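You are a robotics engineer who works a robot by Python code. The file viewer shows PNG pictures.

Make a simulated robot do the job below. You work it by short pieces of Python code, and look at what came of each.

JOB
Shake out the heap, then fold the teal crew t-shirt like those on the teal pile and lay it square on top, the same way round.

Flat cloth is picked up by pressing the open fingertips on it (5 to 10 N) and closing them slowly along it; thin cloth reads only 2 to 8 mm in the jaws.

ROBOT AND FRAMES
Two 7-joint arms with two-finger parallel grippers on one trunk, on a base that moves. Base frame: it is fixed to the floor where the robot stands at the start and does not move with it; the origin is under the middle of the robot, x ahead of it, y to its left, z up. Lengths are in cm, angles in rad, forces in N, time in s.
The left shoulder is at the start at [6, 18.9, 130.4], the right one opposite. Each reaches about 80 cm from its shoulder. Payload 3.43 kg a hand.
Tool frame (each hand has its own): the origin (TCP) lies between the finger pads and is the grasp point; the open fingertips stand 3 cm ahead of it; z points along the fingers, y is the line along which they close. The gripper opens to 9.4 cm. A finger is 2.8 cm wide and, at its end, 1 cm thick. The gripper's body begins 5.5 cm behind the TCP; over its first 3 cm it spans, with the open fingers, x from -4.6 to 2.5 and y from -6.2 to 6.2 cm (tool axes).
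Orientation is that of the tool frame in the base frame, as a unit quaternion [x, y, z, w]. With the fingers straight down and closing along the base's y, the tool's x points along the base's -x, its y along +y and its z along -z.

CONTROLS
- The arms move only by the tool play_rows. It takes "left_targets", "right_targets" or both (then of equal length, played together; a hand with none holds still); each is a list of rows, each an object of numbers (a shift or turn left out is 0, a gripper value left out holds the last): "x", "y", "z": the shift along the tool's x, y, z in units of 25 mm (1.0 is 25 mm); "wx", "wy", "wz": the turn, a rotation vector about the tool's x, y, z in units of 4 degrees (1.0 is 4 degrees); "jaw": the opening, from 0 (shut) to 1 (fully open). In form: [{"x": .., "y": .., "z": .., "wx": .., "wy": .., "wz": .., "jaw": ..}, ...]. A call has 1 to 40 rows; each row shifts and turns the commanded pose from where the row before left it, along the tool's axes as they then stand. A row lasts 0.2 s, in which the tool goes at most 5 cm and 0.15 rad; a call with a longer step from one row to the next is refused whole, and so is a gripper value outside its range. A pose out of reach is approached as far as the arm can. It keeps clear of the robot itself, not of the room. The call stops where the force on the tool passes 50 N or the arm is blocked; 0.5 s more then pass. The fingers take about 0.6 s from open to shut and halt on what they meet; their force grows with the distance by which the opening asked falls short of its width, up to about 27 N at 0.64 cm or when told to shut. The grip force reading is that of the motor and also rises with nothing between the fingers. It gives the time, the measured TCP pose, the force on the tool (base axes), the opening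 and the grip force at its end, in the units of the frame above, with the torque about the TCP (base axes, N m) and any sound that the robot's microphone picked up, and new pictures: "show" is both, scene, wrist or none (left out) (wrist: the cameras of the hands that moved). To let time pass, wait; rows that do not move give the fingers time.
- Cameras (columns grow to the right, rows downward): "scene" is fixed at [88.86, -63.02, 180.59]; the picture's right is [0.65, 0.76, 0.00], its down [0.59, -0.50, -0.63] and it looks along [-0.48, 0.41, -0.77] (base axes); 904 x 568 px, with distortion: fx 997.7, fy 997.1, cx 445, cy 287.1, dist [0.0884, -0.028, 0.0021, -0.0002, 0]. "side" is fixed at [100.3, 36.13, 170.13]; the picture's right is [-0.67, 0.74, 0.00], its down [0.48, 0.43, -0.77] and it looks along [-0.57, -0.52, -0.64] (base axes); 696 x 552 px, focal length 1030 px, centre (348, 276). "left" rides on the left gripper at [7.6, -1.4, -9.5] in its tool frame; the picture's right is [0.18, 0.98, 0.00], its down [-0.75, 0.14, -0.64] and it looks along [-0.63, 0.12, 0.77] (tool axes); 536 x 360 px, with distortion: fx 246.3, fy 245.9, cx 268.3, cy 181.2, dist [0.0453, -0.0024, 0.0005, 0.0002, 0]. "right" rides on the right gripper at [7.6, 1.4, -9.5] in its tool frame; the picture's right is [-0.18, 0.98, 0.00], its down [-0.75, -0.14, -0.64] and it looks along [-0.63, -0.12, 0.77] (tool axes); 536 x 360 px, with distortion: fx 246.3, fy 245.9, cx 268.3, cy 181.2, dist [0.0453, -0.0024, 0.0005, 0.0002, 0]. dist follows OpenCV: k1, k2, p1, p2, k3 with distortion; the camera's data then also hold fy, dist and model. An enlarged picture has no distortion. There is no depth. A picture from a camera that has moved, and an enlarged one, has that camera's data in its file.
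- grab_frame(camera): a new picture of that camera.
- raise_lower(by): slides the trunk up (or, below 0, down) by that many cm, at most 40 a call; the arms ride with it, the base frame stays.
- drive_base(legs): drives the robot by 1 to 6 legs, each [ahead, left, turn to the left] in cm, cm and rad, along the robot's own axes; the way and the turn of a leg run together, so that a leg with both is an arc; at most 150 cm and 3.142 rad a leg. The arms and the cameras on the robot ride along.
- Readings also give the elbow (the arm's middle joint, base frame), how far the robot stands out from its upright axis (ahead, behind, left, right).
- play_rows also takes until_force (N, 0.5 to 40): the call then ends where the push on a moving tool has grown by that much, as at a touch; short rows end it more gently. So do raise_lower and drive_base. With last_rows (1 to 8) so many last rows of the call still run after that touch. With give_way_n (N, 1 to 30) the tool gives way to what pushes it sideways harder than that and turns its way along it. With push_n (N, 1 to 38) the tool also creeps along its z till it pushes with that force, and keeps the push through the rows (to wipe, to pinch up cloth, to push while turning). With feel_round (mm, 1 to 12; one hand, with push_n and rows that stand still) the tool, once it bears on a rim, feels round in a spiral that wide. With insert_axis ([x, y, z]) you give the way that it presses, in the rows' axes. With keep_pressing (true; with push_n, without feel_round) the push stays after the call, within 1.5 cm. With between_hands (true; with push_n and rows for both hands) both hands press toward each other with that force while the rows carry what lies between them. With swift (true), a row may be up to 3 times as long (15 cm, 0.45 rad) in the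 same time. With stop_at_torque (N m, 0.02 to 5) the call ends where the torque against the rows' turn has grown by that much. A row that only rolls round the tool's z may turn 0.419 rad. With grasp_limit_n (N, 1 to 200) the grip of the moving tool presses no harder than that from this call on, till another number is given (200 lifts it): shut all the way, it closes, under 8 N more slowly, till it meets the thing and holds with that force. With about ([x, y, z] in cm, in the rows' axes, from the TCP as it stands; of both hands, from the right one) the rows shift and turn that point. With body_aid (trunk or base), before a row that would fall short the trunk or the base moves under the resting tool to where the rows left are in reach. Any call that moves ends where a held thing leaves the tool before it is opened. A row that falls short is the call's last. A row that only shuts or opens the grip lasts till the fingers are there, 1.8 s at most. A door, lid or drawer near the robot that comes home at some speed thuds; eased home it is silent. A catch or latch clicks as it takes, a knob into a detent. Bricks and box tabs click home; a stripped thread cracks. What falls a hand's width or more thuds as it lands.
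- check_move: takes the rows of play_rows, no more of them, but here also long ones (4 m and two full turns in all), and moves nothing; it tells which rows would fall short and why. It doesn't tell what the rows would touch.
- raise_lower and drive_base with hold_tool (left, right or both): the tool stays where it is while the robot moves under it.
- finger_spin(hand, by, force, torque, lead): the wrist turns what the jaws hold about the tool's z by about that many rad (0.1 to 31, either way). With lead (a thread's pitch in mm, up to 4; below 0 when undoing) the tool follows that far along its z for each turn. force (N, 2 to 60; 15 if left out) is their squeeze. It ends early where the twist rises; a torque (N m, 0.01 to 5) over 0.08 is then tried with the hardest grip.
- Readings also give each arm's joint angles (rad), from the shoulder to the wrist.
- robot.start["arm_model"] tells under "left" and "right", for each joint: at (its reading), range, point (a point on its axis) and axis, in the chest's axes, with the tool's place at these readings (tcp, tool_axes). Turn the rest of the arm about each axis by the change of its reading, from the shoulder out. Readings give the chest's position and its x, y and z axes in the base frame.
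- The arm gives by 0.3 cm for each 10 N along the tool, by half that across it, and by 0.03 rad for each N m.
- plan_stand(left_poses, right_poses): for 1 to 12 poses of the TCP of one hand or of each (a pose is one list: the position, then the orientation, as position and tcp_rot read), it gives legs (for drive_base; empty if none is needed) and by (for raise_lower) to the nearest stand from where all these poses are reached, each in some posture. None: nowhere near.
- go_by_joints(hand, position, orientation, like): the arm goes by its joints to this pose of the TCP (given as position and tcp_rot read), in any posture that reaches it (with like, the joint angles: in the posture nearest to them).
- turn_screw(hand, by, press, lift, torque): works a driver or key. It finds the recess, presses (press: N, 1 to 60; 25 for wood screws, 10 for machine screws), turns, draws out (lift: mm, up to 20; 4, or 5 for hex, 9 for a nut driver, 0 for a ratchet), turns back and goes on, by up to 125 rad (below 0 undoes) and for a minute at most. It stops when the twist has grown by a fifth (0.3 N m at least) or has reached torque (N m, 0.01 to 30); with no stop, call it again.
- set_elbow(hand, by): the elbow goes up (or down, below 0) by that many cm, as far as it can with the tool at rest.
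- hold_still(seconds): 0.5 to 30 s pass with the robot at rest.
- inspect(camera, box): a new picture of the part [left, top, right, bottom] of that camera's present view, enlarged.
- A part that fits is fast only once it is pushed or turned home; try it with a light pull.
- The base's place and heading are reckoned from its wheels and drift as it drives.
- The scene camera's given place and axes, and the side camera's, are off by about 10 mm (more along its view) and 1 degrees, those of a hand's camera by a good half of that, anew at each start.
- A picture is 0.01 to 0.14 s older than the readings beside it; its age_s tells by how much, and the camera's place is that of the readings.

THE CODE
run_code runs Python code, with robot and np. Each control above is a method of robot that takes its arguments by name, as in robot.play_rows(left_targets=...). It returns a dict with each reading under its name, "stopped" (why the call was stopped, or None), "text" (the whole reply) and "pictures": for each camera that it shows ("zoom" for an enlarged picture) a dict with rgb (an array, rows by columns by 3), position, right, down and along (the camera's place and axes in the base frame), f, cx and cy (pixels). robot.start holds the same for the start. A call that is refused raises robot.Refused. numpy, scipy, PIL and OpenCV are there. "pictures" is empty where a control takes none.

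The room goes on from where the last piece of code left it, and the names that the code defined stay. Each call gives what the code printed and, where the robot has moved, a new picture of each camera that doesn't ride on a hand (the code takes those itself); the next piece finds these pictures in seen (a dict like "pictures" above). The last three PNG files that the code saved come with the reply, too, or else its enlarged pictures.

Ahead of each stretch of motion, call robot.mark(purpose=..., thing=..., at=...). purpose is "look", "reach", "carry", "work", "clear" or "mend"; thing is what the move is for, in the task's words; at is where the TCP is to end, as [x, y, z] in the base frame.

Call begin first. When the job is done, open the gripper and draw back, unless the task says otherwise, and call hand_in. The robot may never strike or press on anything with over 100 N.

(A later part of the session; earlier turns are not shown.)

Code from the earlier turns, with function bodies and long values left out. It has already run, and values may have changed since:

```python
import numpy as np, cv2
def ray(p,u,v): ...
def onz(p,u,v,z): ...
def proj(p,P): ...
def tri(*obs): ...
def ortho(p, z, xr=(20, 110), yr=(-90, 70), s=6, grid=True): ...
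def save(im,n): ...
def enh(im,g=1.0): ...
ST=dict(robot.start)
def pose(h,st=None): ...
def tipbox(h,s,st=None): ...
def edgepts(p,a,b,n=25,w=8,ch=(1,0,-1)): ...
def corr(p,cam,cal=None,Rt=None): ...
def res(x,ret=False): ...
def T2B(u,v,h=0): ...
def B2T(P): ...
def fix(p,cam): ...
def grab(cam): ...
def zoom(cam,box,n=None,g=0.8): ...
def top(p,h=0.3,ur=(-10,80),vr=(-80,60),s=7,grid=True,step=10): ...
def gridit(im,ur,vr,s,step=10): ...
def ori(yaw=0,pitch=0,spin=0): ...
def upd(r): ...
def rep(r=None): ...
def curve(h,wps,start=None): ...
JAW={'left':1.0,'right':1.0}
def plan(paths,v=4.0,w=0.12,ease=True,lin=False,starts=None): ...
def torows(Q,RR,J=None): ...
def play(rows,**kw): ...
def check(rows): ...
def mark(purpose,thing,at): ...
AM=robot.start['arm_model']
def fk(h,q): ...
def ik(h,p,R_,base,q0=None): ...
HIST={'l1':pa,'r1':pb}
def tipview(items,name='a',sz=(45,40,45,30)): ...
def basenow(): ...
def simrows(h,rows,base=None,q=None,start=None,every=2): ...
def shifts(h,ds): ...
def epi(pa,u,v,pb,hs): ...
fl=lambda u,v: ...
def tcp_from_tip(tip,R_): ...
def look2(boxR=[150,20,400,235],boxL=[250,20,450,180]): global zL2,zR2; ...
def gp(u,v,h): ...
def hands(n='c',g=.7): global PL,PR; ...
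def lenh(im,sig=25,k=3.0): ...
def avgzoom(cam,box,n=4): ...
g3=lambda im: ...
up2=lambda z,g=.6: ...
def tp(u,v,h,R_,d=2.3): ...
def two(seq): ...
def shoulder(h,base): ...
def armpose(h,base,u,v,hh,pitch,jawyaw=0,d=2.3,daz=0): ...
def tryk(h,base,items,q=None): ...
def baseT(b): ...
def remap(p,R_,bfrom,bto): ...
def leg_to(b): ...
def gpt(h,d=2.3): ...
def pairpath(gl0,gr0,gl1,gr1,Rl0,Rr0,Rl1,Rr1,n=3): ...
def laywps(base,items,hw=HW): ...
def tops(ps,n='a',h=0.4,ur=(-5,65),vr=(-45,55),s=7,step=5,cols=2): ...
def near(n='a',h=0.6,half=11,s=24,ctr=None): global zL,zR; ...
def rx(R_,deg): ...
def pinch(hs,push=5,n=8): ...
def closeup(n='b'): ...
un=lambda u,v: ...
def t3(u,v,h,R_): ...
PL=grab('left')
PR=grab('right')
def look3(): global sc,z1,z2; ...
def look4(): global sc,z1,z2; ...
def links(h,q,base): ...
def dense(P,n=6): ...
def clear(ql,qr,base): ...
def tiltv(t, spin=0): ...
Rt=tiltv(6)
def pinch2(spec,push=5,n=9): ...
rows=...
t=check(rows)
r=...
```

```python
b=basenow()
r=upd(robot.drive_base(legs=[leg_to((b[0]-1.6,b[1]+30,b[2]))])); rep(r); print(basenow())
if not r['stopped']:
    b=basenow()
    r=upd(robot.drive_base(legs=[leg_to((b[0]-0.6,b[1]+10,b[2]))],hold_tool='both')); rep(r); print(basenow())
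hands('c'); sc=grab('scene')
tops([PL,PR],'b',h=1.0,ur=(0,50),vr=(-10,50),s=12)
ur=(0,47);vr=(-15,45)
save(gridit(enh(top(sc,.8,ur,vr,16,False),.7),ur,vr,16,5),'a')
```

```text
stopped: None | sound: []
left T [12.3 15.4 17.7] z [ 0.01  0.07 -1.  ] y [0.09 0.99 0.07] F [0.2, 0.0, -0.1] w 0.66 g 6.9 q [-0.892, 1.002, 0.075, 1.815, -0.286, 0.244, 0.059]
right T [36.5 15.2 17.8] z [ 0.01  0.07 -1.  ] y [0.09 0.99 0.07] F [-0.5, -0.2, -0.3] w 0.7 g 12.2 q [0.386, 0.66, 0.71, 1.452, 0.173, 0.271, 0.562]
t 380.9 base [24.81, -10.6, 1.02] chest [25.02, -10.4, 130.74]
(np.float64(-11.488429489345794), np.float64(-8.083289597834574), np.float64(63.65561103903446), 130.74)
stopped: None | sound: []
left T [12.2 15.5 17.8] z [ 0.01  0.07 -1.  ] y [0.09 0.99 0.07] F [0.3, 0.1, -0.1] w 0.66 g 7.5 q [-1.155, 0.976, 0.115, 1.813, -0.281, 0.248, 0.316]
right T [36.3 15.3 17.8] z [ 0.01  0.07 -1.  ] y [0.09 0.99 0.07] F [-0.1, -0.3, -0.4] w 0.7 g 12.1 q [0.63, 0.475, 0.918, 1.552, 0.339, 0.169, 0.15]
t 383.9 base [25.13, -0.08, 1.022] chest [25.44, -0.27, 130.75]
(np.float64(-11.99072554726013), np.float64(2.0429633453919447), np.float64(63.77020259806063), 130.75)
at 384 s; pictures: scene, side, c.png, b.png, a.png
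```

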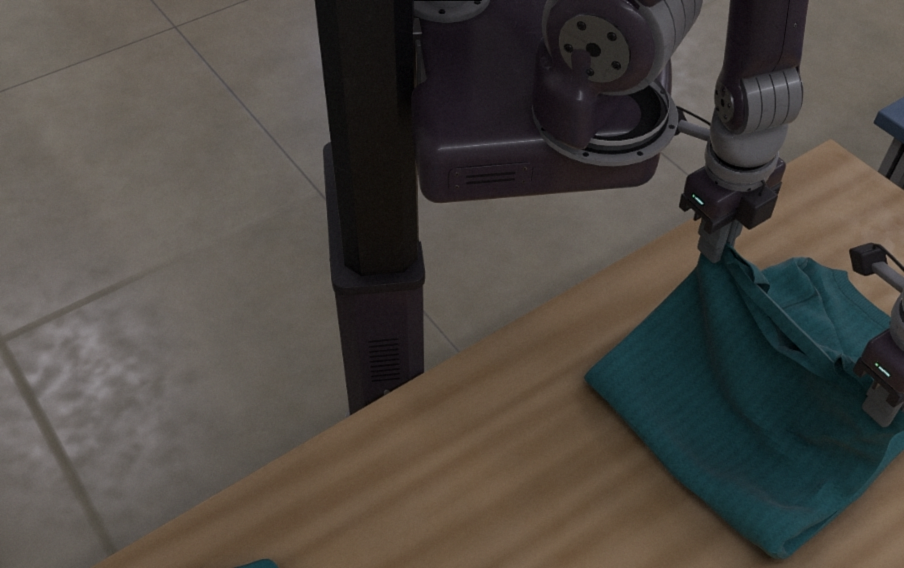

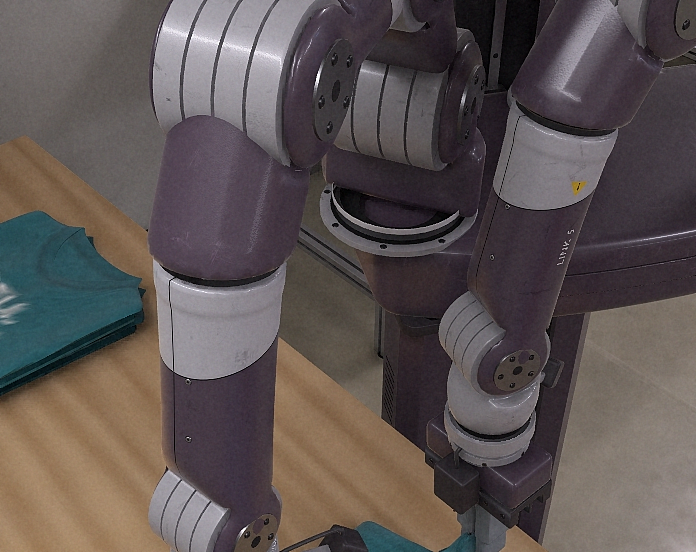

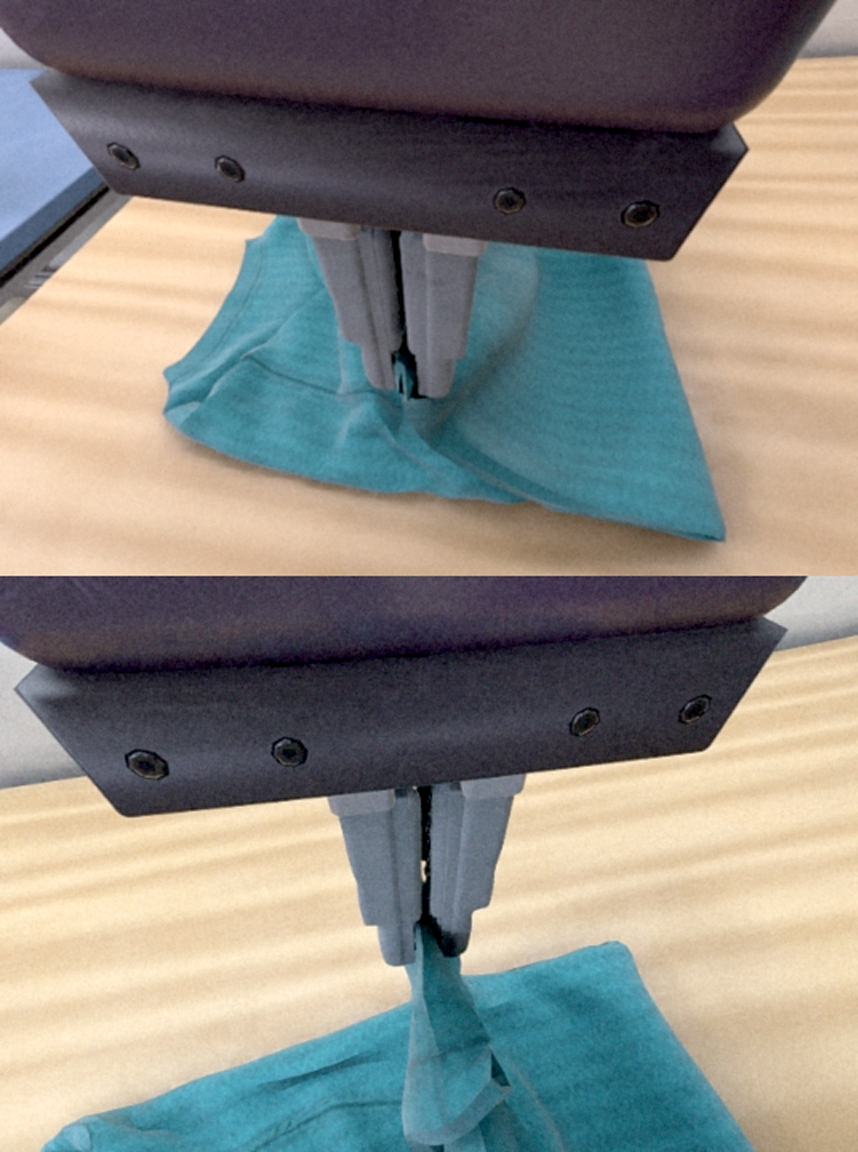

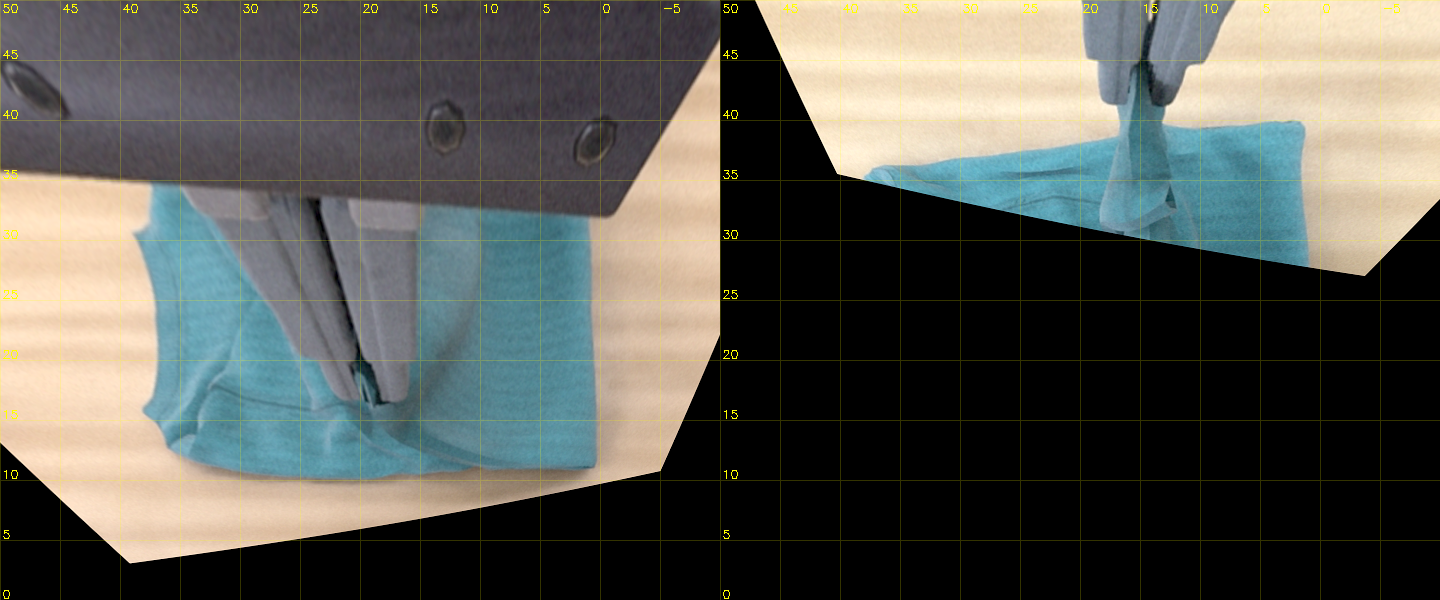

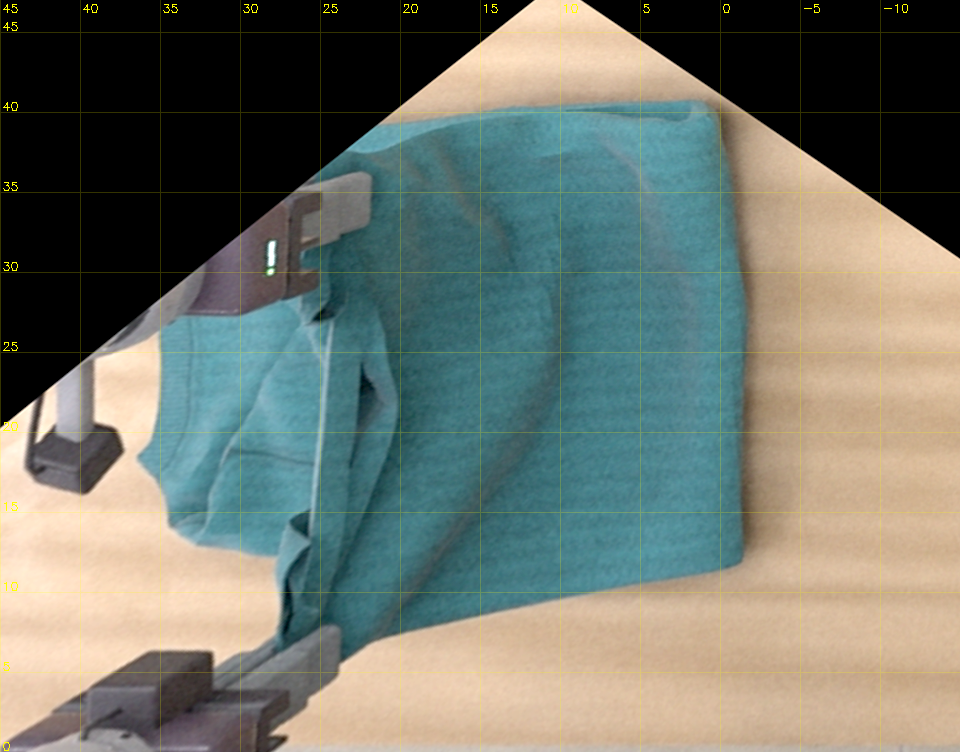

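```python
rows=plan({'left':[t3(12.0,20.5,11.8,tiltv(1)),t3(11.7,26,7.4,tiltv(-4)),t3(11.5,30.3,3.3,tiltv(-8))],'right':[t3(36.1,20.8,11.8,tiltv(1)),t3(35.9,26.5,7.4,tiltv(-4)),t3(35.7,31.0,3.3,tiltv(-8))]},v=2.4)
t=check(rows); print(t)
if 'every row' in t: r=play(rows); rep(r)
hands('c'); sc=grab('scene'); near('b',h=1.2)
ur=(0,47);vr=(-15,45)
save(gridit(enh(top(sc,1.2,ur,vr,16,False),.7),ur,vr,16,5),'a')
```

```text
every row is in reach
stopped: None | sound: []
left T [11.5 30.8  6.2] z [-0.01 -0.14 -0.99] y [ 0.09  0.99 -0.14] F [0.2, -0.6, 0.1] w 0.66 g 8.2 q [-0.674, 1.358, 0.124, 1.41, 0.398, 0.332, -0.819]
right T [35.7 31.4  6.2] z [-0.01 -0.14 -0.99] y [ 0.09  0.99 -0.14] F [-0.2, -0.5, -0.2] w 0.7 g 12.0 q [0.215, 1.253, 0.476, 0.969, -0.168, 0.555, 1.045]
t 386.4 base [25.14, -0.1, 1.022] chest [25.46, -0.07, 130.75]
at 386 s; pictures: scene, side, c.png, b.png, a.png
```

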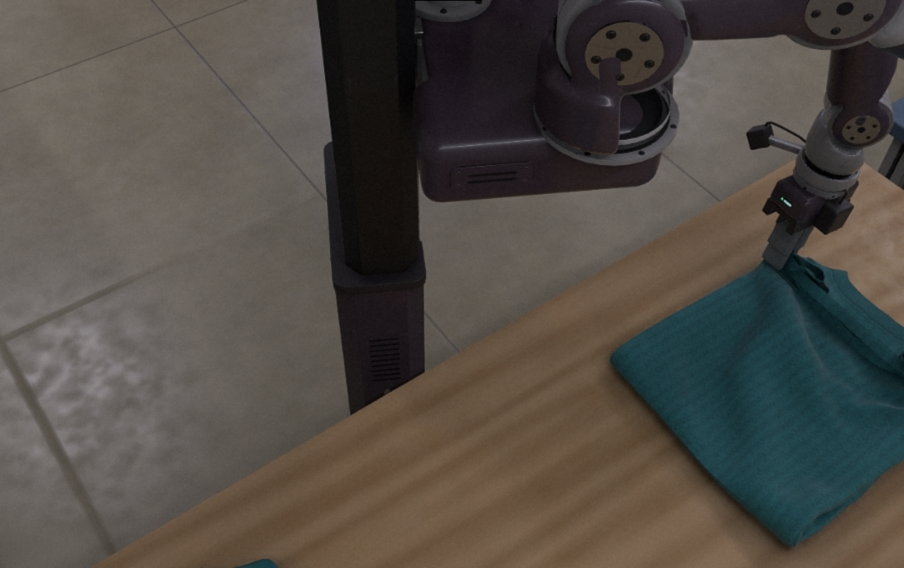

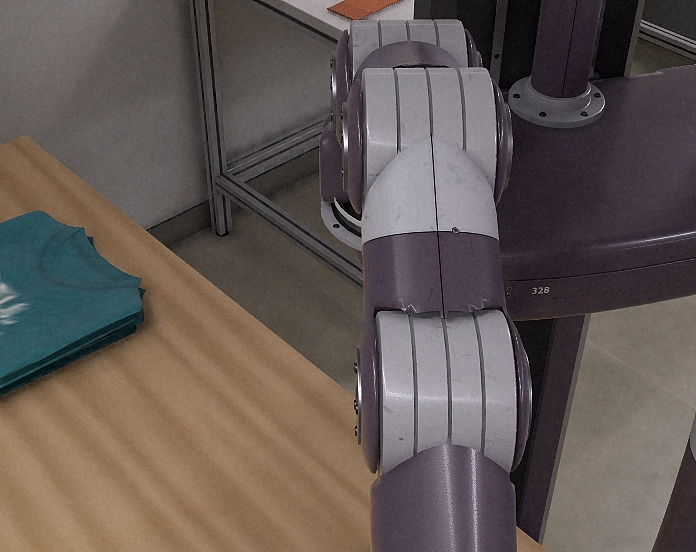

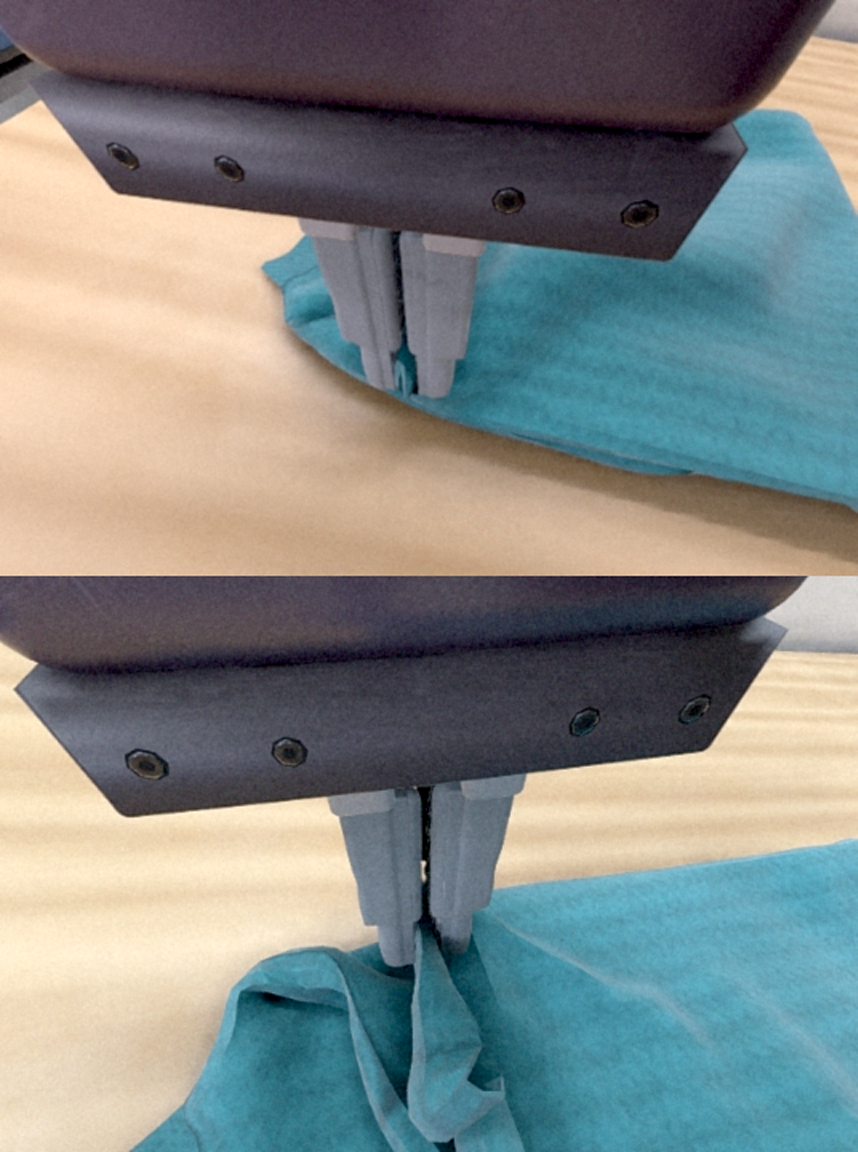

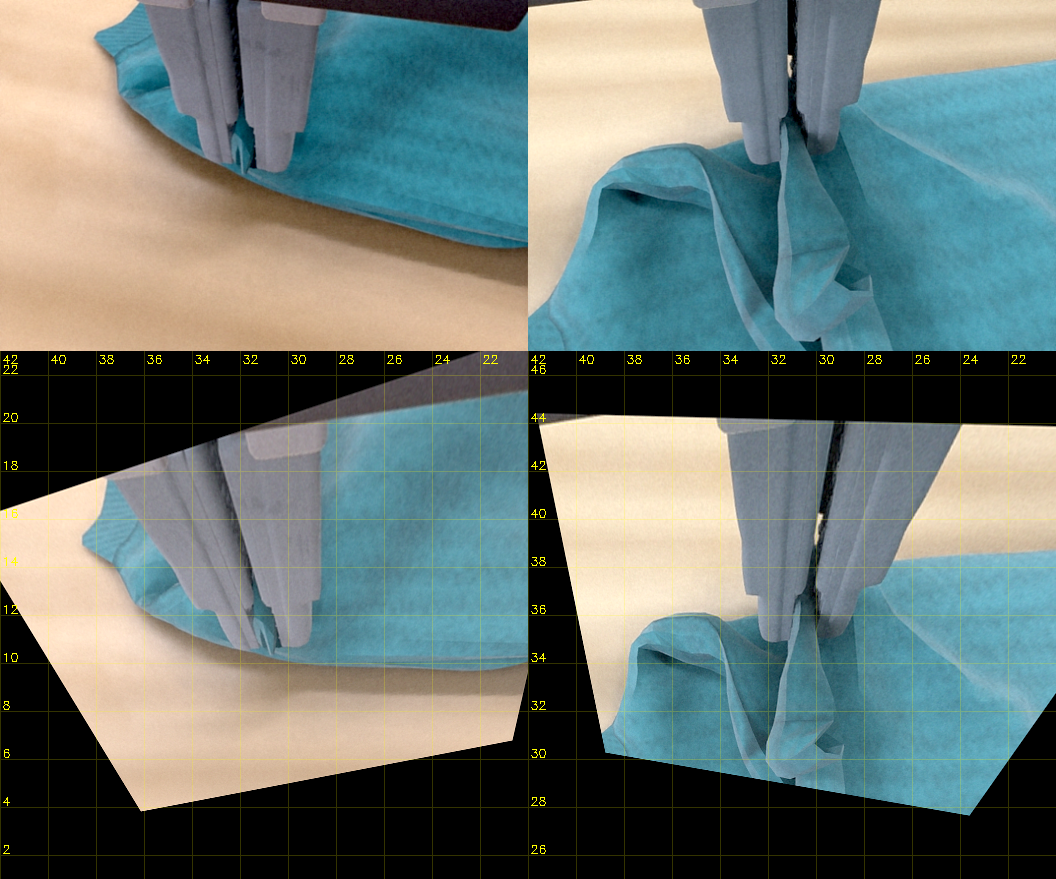

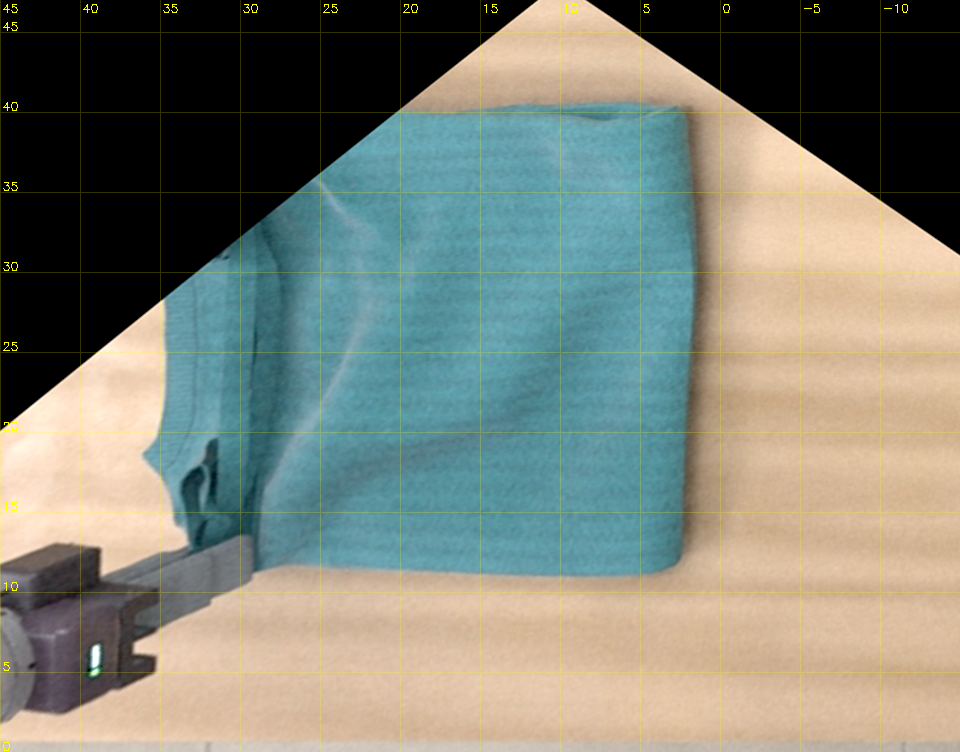

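```python
import inspect as _i
print(basenow())
for h in ['left','right']:
    print(h, gpt(h) if True else None)
```

```text
(np.float64(-11.988983191495254), np.float64(2.24395330582875), np.float64(63.77020259806063), 130.75)
left [51.442 25.87  84.053]
right [75.586 24.324 84.072]
at 386 s; pictures: none, as the robot has not moved
```

```python
scc=grab('scene'); sdc=grab('side')
save(np.hstack([scc['rgb'][:552], sdc['rgb']]),'a')
hands('b')
tops([scc,sdc],'c',h=1.5,ur=(0,50),vr=(-10,50),s=12,step=5)
```

```text
at 386 s; pictures: a.png, b.png, c.png
```

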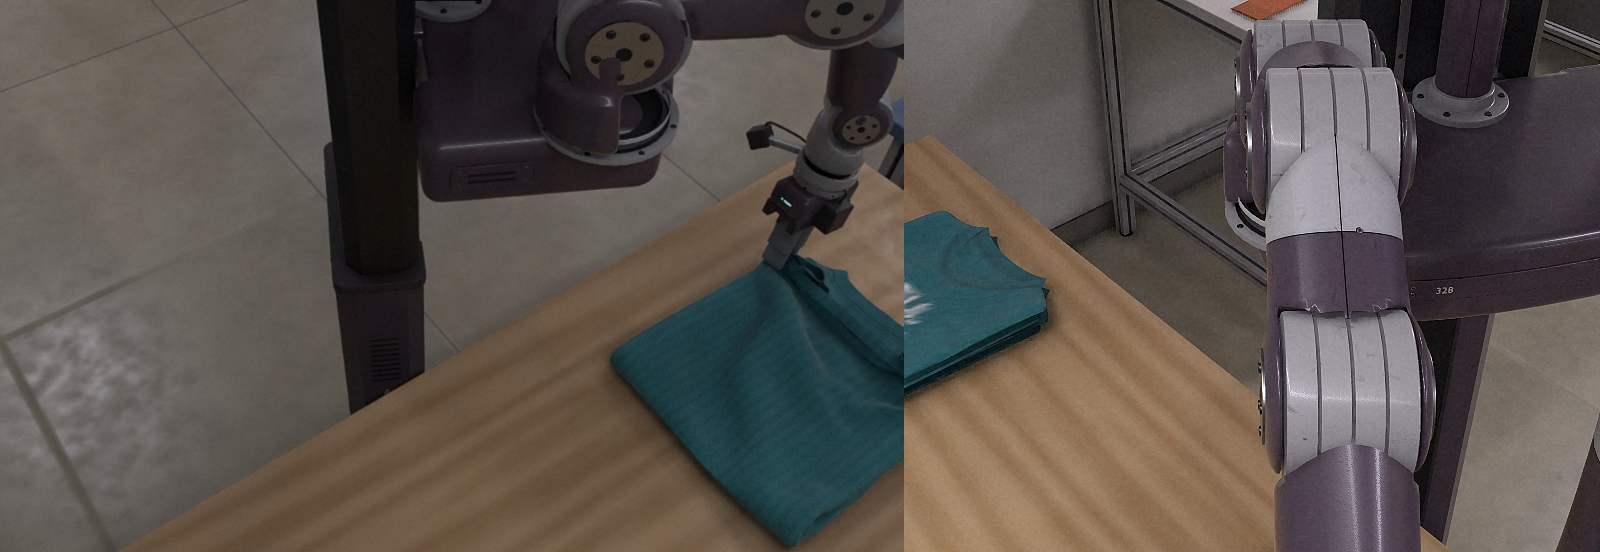

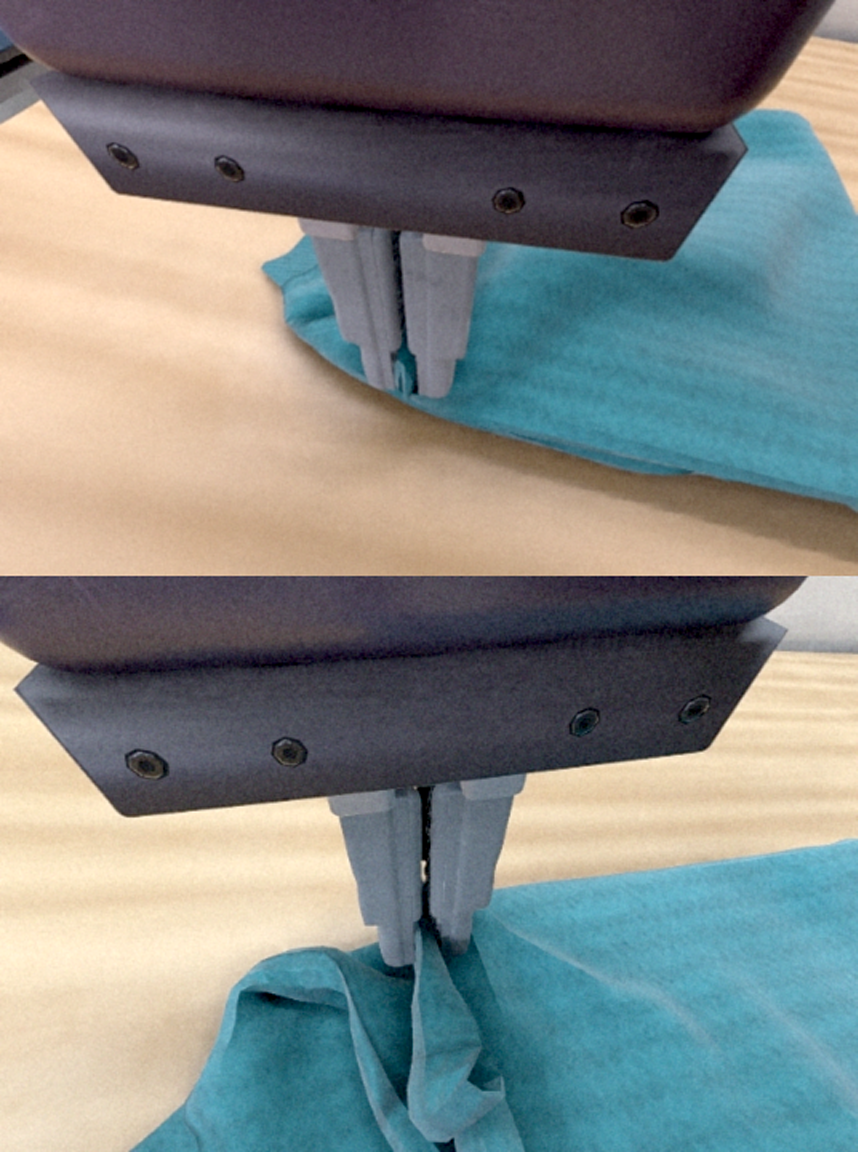

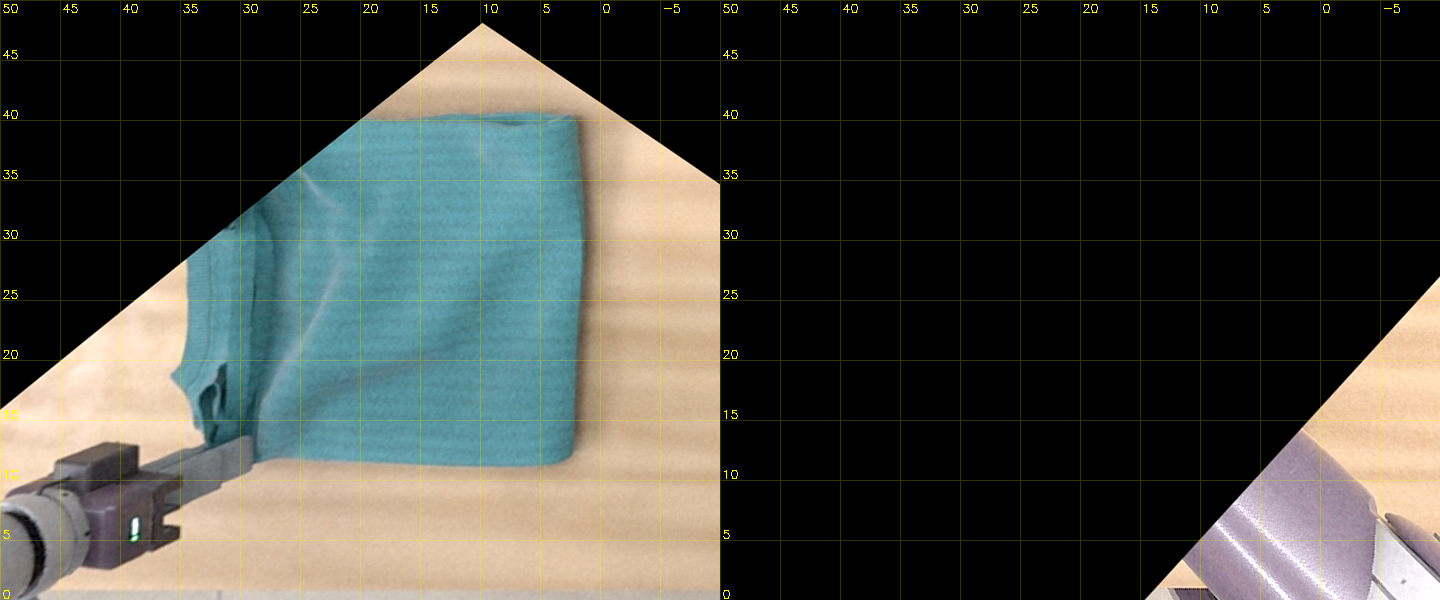

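```python
z1=zoom('scene',[750,225,904,385]); save(enh(z1['rgb'],.6),'a')
z2=zoom('right',[180,0,400,147]); save(cv2.resize(enh(z2['rgb'][::-1,::-1],.7),None,fx=1.6,fy=1.6,interpolation=cv2.INTER_CUBIC),'b')
z3=zoom('left',[220,30,400,150]); save(cv2.resize(enh(z3['rgb'][::-1,::-1],.7),None,fx=1.6,fy=1.6,interpolation=cv2.INTER_CUBIC),'c')
print(ST['left_joint angles'],ST['right_joint angles'])
print(AM['left']['range'],AM['right']['range'])
```

```text
[-0.674, 1.358, 0.124, 1.41, 0.398, 0.332, -0.819] [0.215, 1.253, 0.476, 0.969, -0.168, 0.555, 1.045]
[[-2.25147, 2.25147], [-0.31416, 2.70526], [-0.45379, 1.65806], [0.03491, 2.56563], [-2.86234, 2.86234], [-2.00713, 0.95993], [-3.00197, 3.00197]] [[-2.25147, 2.25147], [-0.31416, 2.70526], [-0.45379, 1.65806], [0.03491, 2.56563], [-2.86234, 2.86234], [-2.00713, 0.95993], [-3.00197, 3.00197]]
at 386 s; pictures: a.png, b.png, c.png
```

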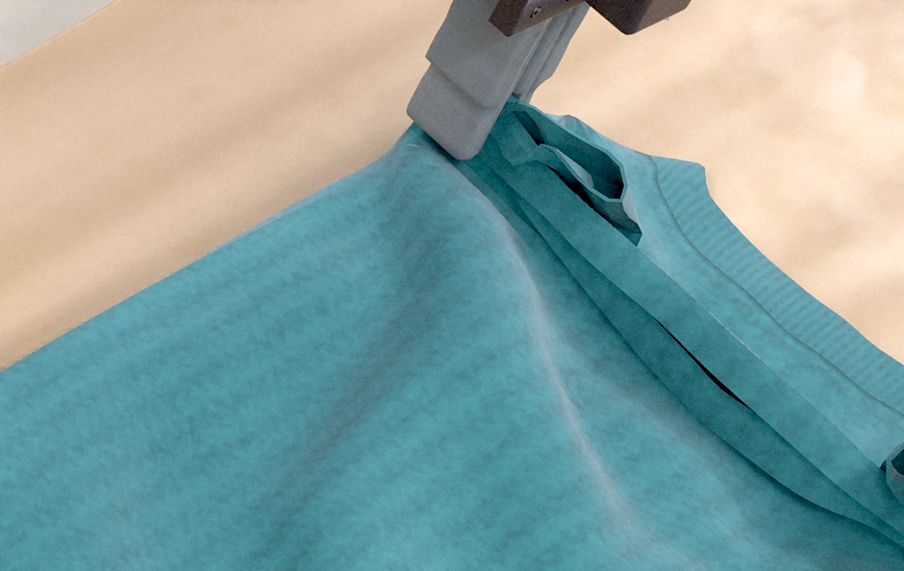

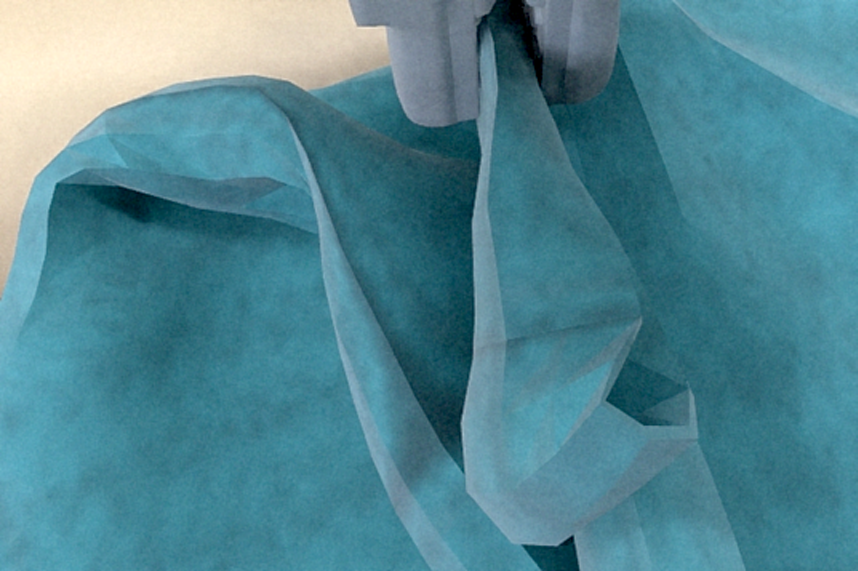

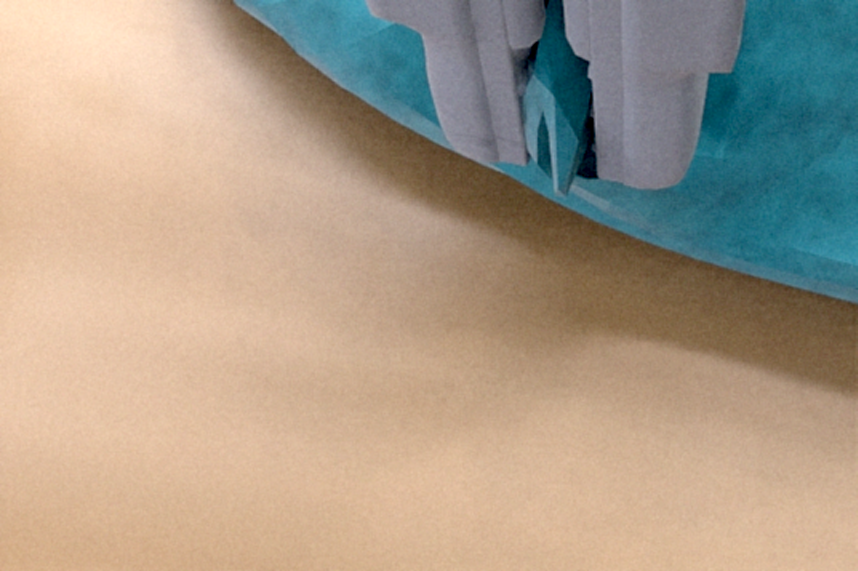

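```python
b=basenow()
for base in [b,(-12,6,63.8,130.75),(-12,10,60,130.75)]:
  for t in (-10,-15):
    out=[]
    for h,u in (('left',13.3),('right',33.8)):
        for v in (35.5,32):
            p,R_=t3(u,v,0.6,tiltv(t)); q,e=ik(h,p,R_,base,ST[h+'_joint angles']); out.append((h[0],v,round(q[5],2),round(q[3],2),round(e,2)))
    print(np.round(base,0),t,out)
for t in (-10,-15):
    rows=plan({'left':[t3(13.3,35.5,3,tiltv(t)),t3(13.3,35.5,0.6,tiltv(t))],'right':[t3(33.8,35.8,3,tiltv(t)),t3(33.8,35.8,0.6,tiltv(t))]})
    print(check(rows))
print(JAW, ST['left_opening'] if 'left_opening' in ST else list(ST.keys()))
```

```text
[-12.   2.  64. 131.] -10 [('l', 35.5, np.float64(0.55), np.float64(1.11), 0.0), ('l', 32, np.float64(0.47), np.float64(1.2), 0.0), ('r', 35.5, np.float64(0.74), np.float64(0.74), 0.0), ('r', 32, np.float64(0.61), np.float64(0.87), 0.0)]
[-12.   2.  64. 131.] -15 [('l', 35.5, np.float64(0.66), np.float64(1.04), 0.0), ('l', 32, np.float64(0.58), np.float64(1.14), 0.0), ('r', 35.5, np.float64(0.91), np.float64(0.63), 0.0), ('r', 32, np.float64(0.76), np.float64(0.79), 0.0)]
[-12.   6.  64. 131.] -10 [('l', 35.5, np.float64(0.46), np.float64(1.2), 0.0), ('l', 32, np.float64(0.4), np.float64(1.27), 0.0), ('r', 35.5, np.float64(0.6), np.float64(0.88), 0.0), ('r', 32, np.float64(0.5), np.float64(0.98), 0.0)]
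[-12.   6.  64. 131.] -15 [('l', 35.5, np.float64(0.57), np.float64(1.14), 0.0), ('l', 32, np.float64(0.5), np.float64(1.21), 0.0), ('r', 35.5, np.float64(0.75), np.float64(0.8), 0.0), ('r', 32, np.float64(0.63), np.float64(0.91), 0.0)]
[-12.  10.  60. 131.] -10 [('l', 35.5, np.float64(0.35), np.float64(1.32), 0.0), ('l', 32, np.float64(0.31), np.float64(1.35), 0.0), ('r', 35.5, np.float64(0.52), np.float64(0.95), 0.0), ('r', 32, np.float64(0.43), np.float64(1.04), 0.0)]
[-12.  10.  60. 131.] -15 [('l', 35.5, np.float64(0.45), np.float64(1.27), 0.0), ('l', 32, np.float64(0.4), np.float64(1.31), 0.0), ('r', 35.5, np.float64(0.66), np.float64(0.88), 0.0), ('r', 32, np.float64(0.56), np.float64(0.98), 0.0)]
every row is in reach
every row is in reach
{'left': 0.0, 'right': 0.0} ['stopped', 'text', 'time', 'left_position', 'left_tcp_rot', 'left_force', 'left_wrist_torque', 'left_gripper_width', 'left_grasp_force', 'left_joint angles', 'left_elbow', 'right_position', 'right_tcp_rot', 'right_force', 'right_wrist_torque', 'right_gripper_width', 'right_grasp_force', 'right_joint angles', 'right_elbow', 'trunk travel left (down, up)', 'robot x, y, heading', 'stands out', 'chest position', 'chest axes', 'pictures', 'arm_model', "left joints allow a turn about the tool's z of", 'left_mean force', 'right_mean force', 'stopped in row 5 (left hand)', "right joints allow a turn about the tool's z of", 'stopped in row 5 (right hand)', 'taken', 'cut short']
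at 386 s; pictures: scene, side
```

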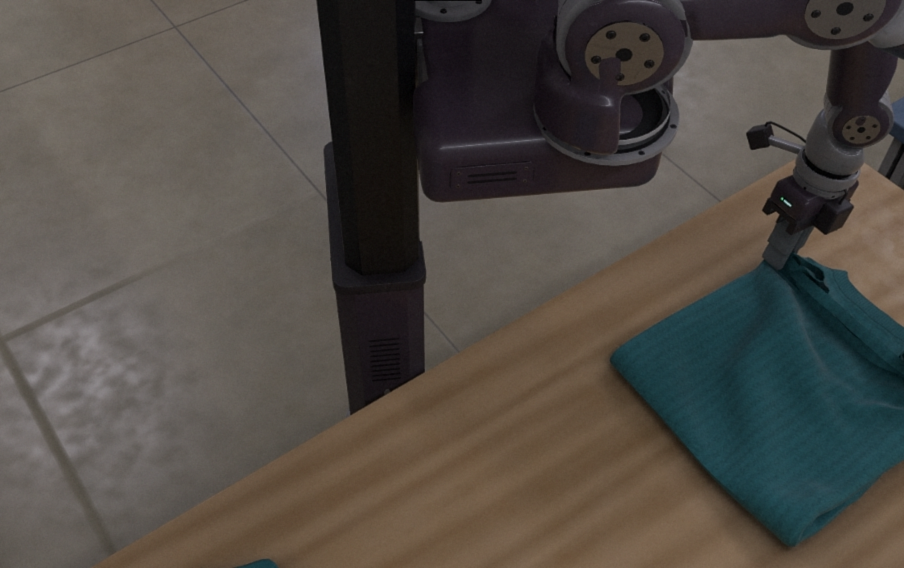

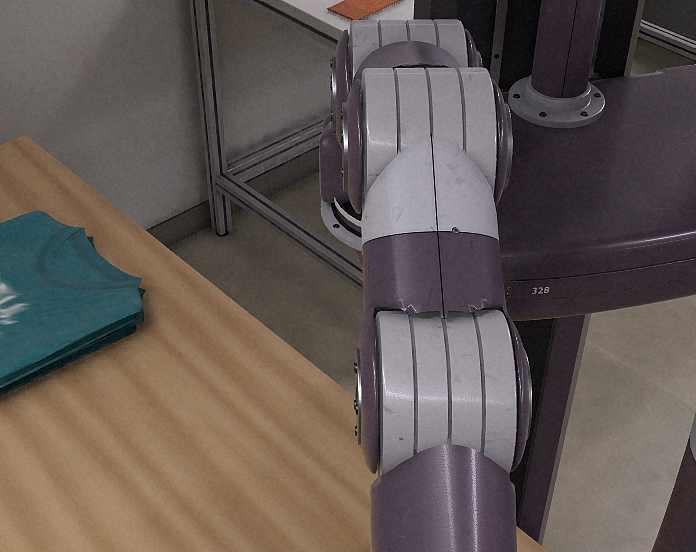

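```python
P={'left':[t3(11.3,30.6,2.7,tiltv(-18))+(0.0,), t3(11.4,32.0,2.4,tiltv(-16))+(0.3,), t3(12.2,34.5,2.9,tiltv(-12))+(0.55,)],
   'right':[t3(35.9,31.3,2.9,tiltv(-18))+(0.0,), t3(35.8,32.6,2.6,tiltv(-16))+(0.3,), t3(35.0,35.1,3.1,tiltv(-12))+(0.55,)]}
rows=plan(P,v=0.7,w=0.05); c=check(rows); print(len(rows['left']),c)
if 'every row' in c:
    mark('work','teal crew t-shirt: lay the hem down',P['left'][-1][0]); r=play(rows); rep(r)
    hands('b'); z1=zoom('scene',[720,215,904,400]); save(enh(z1['rgb'],.6),'a')
```

```text
11 every row is in reach
stopped: None | sound: []
left T [12.2 35.1  5.9] z [-0.02 -0.21 -0.98] y [ 0.09  0.97 -0.21] F [0.0, -0.1, 0.2] w 5.3 g 0.1 q [-0.564, 1.45, 0.073, 1.239, 0.367, 0.518, -0.881]
right T [35.1 35.8  6. ] z [-0.02 -0.21 -0.98] y [ 0.09  0.97 -0.21] F [-0.1, 0.0, -0.5] w 5.23 g 0.0 q [0.131, 1.45, 0.309, 0.756, -0.164, 0.81, 1.105]
t 389.2 base [25.14, -0.1, 1.022] chest [25.47, -0.02, 130.71]
at 390 s; pictures: scene, side, b.png, a.png
```

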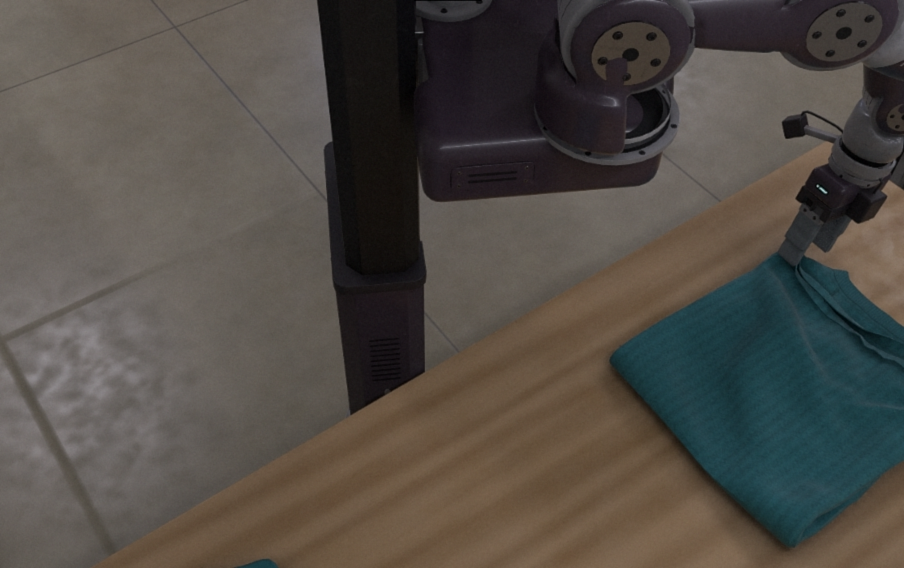

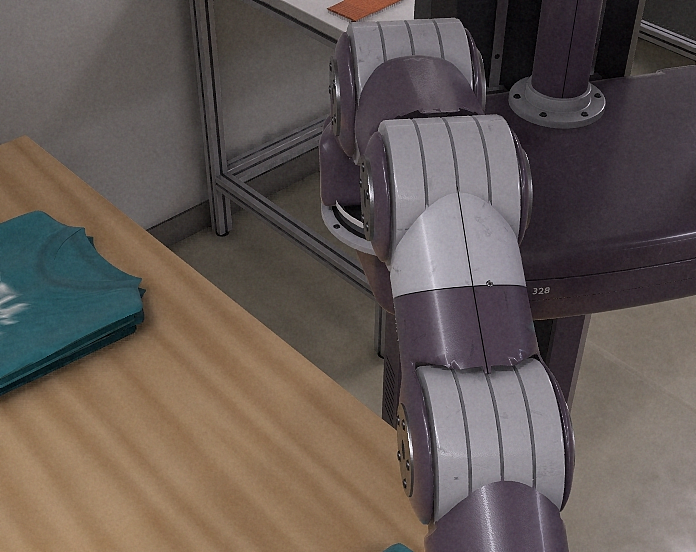

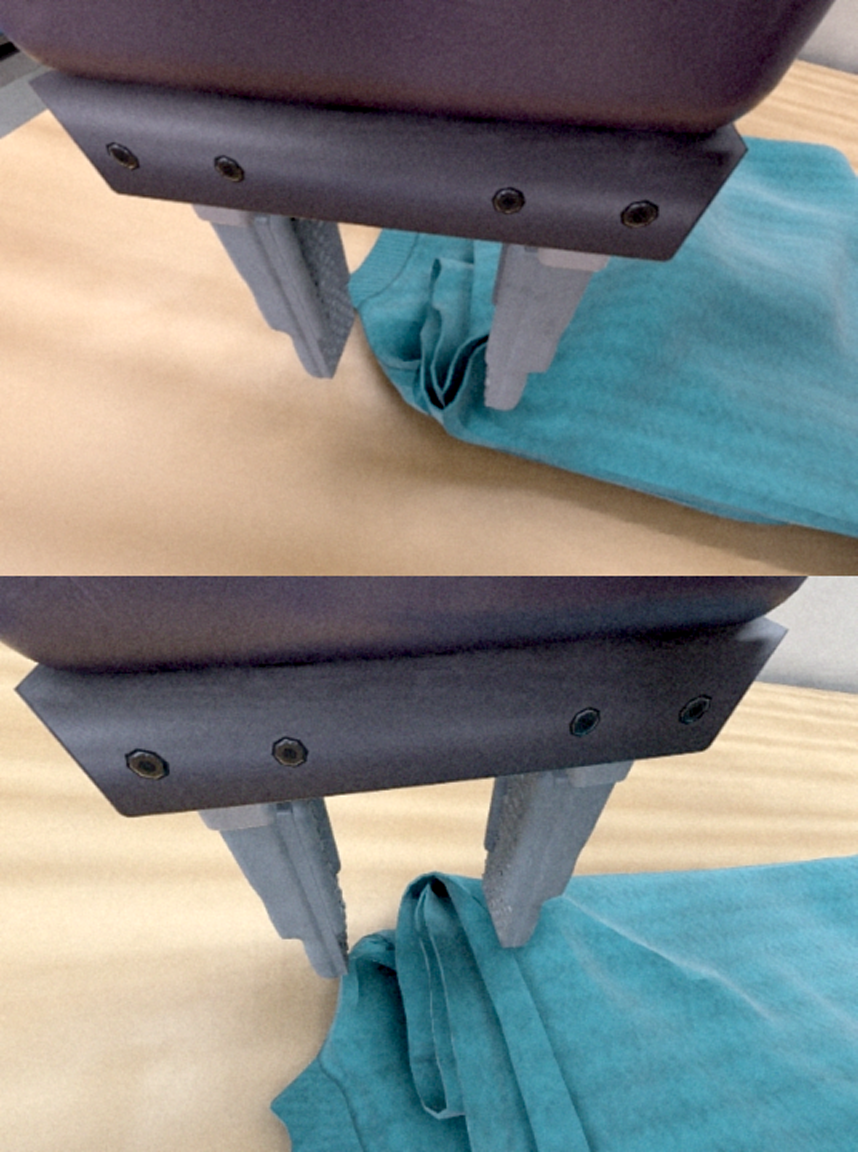

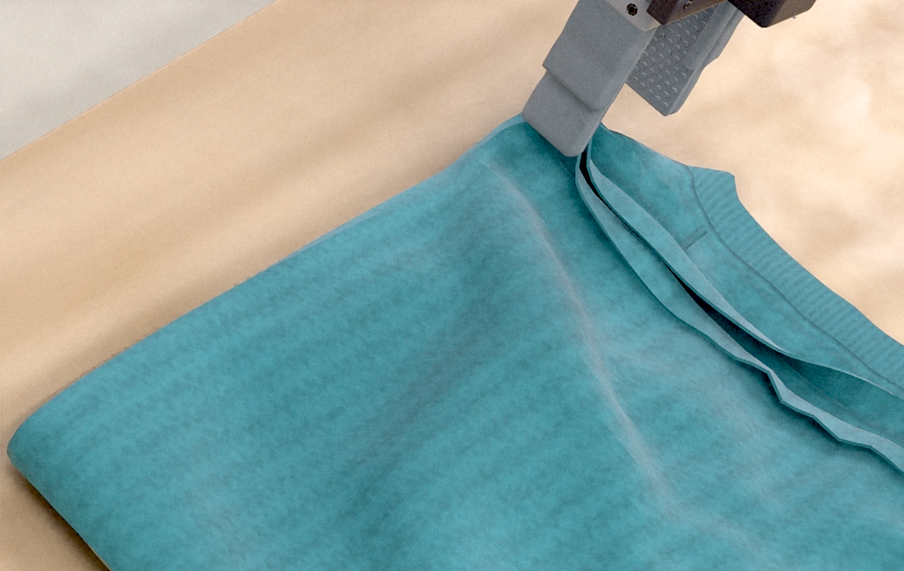

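```python
near('a',h=1.5,half=10,s=30)
z2=zoom('right',[170,0,420,190]); z3=zoom('left',[170,40,420,230])
save(np.vstack([cv2.resize(enh(z['rgb'][::-1,::-1],.7),None,fx=1.9,fy=1.9,interpolation=cv2.INTER_CUBIC) for z in (z3,z2)]),'b')
print(z2['rgb'].shape, z3['rgb'].shape)
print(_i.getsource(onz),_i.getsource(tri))
```

```text
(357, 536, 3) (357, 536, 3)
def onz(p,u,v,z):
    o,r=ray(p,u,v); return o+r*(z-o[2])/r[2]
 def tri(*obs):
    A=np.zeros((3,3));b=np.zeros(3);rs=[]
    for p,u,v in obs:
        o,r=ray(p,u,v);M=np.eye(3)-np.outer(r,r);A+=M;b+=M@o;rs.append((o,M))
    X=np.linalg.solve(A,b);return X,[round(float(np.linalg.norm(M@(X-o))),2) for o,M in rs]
at 390 s; pictures: a.png, b.png
```

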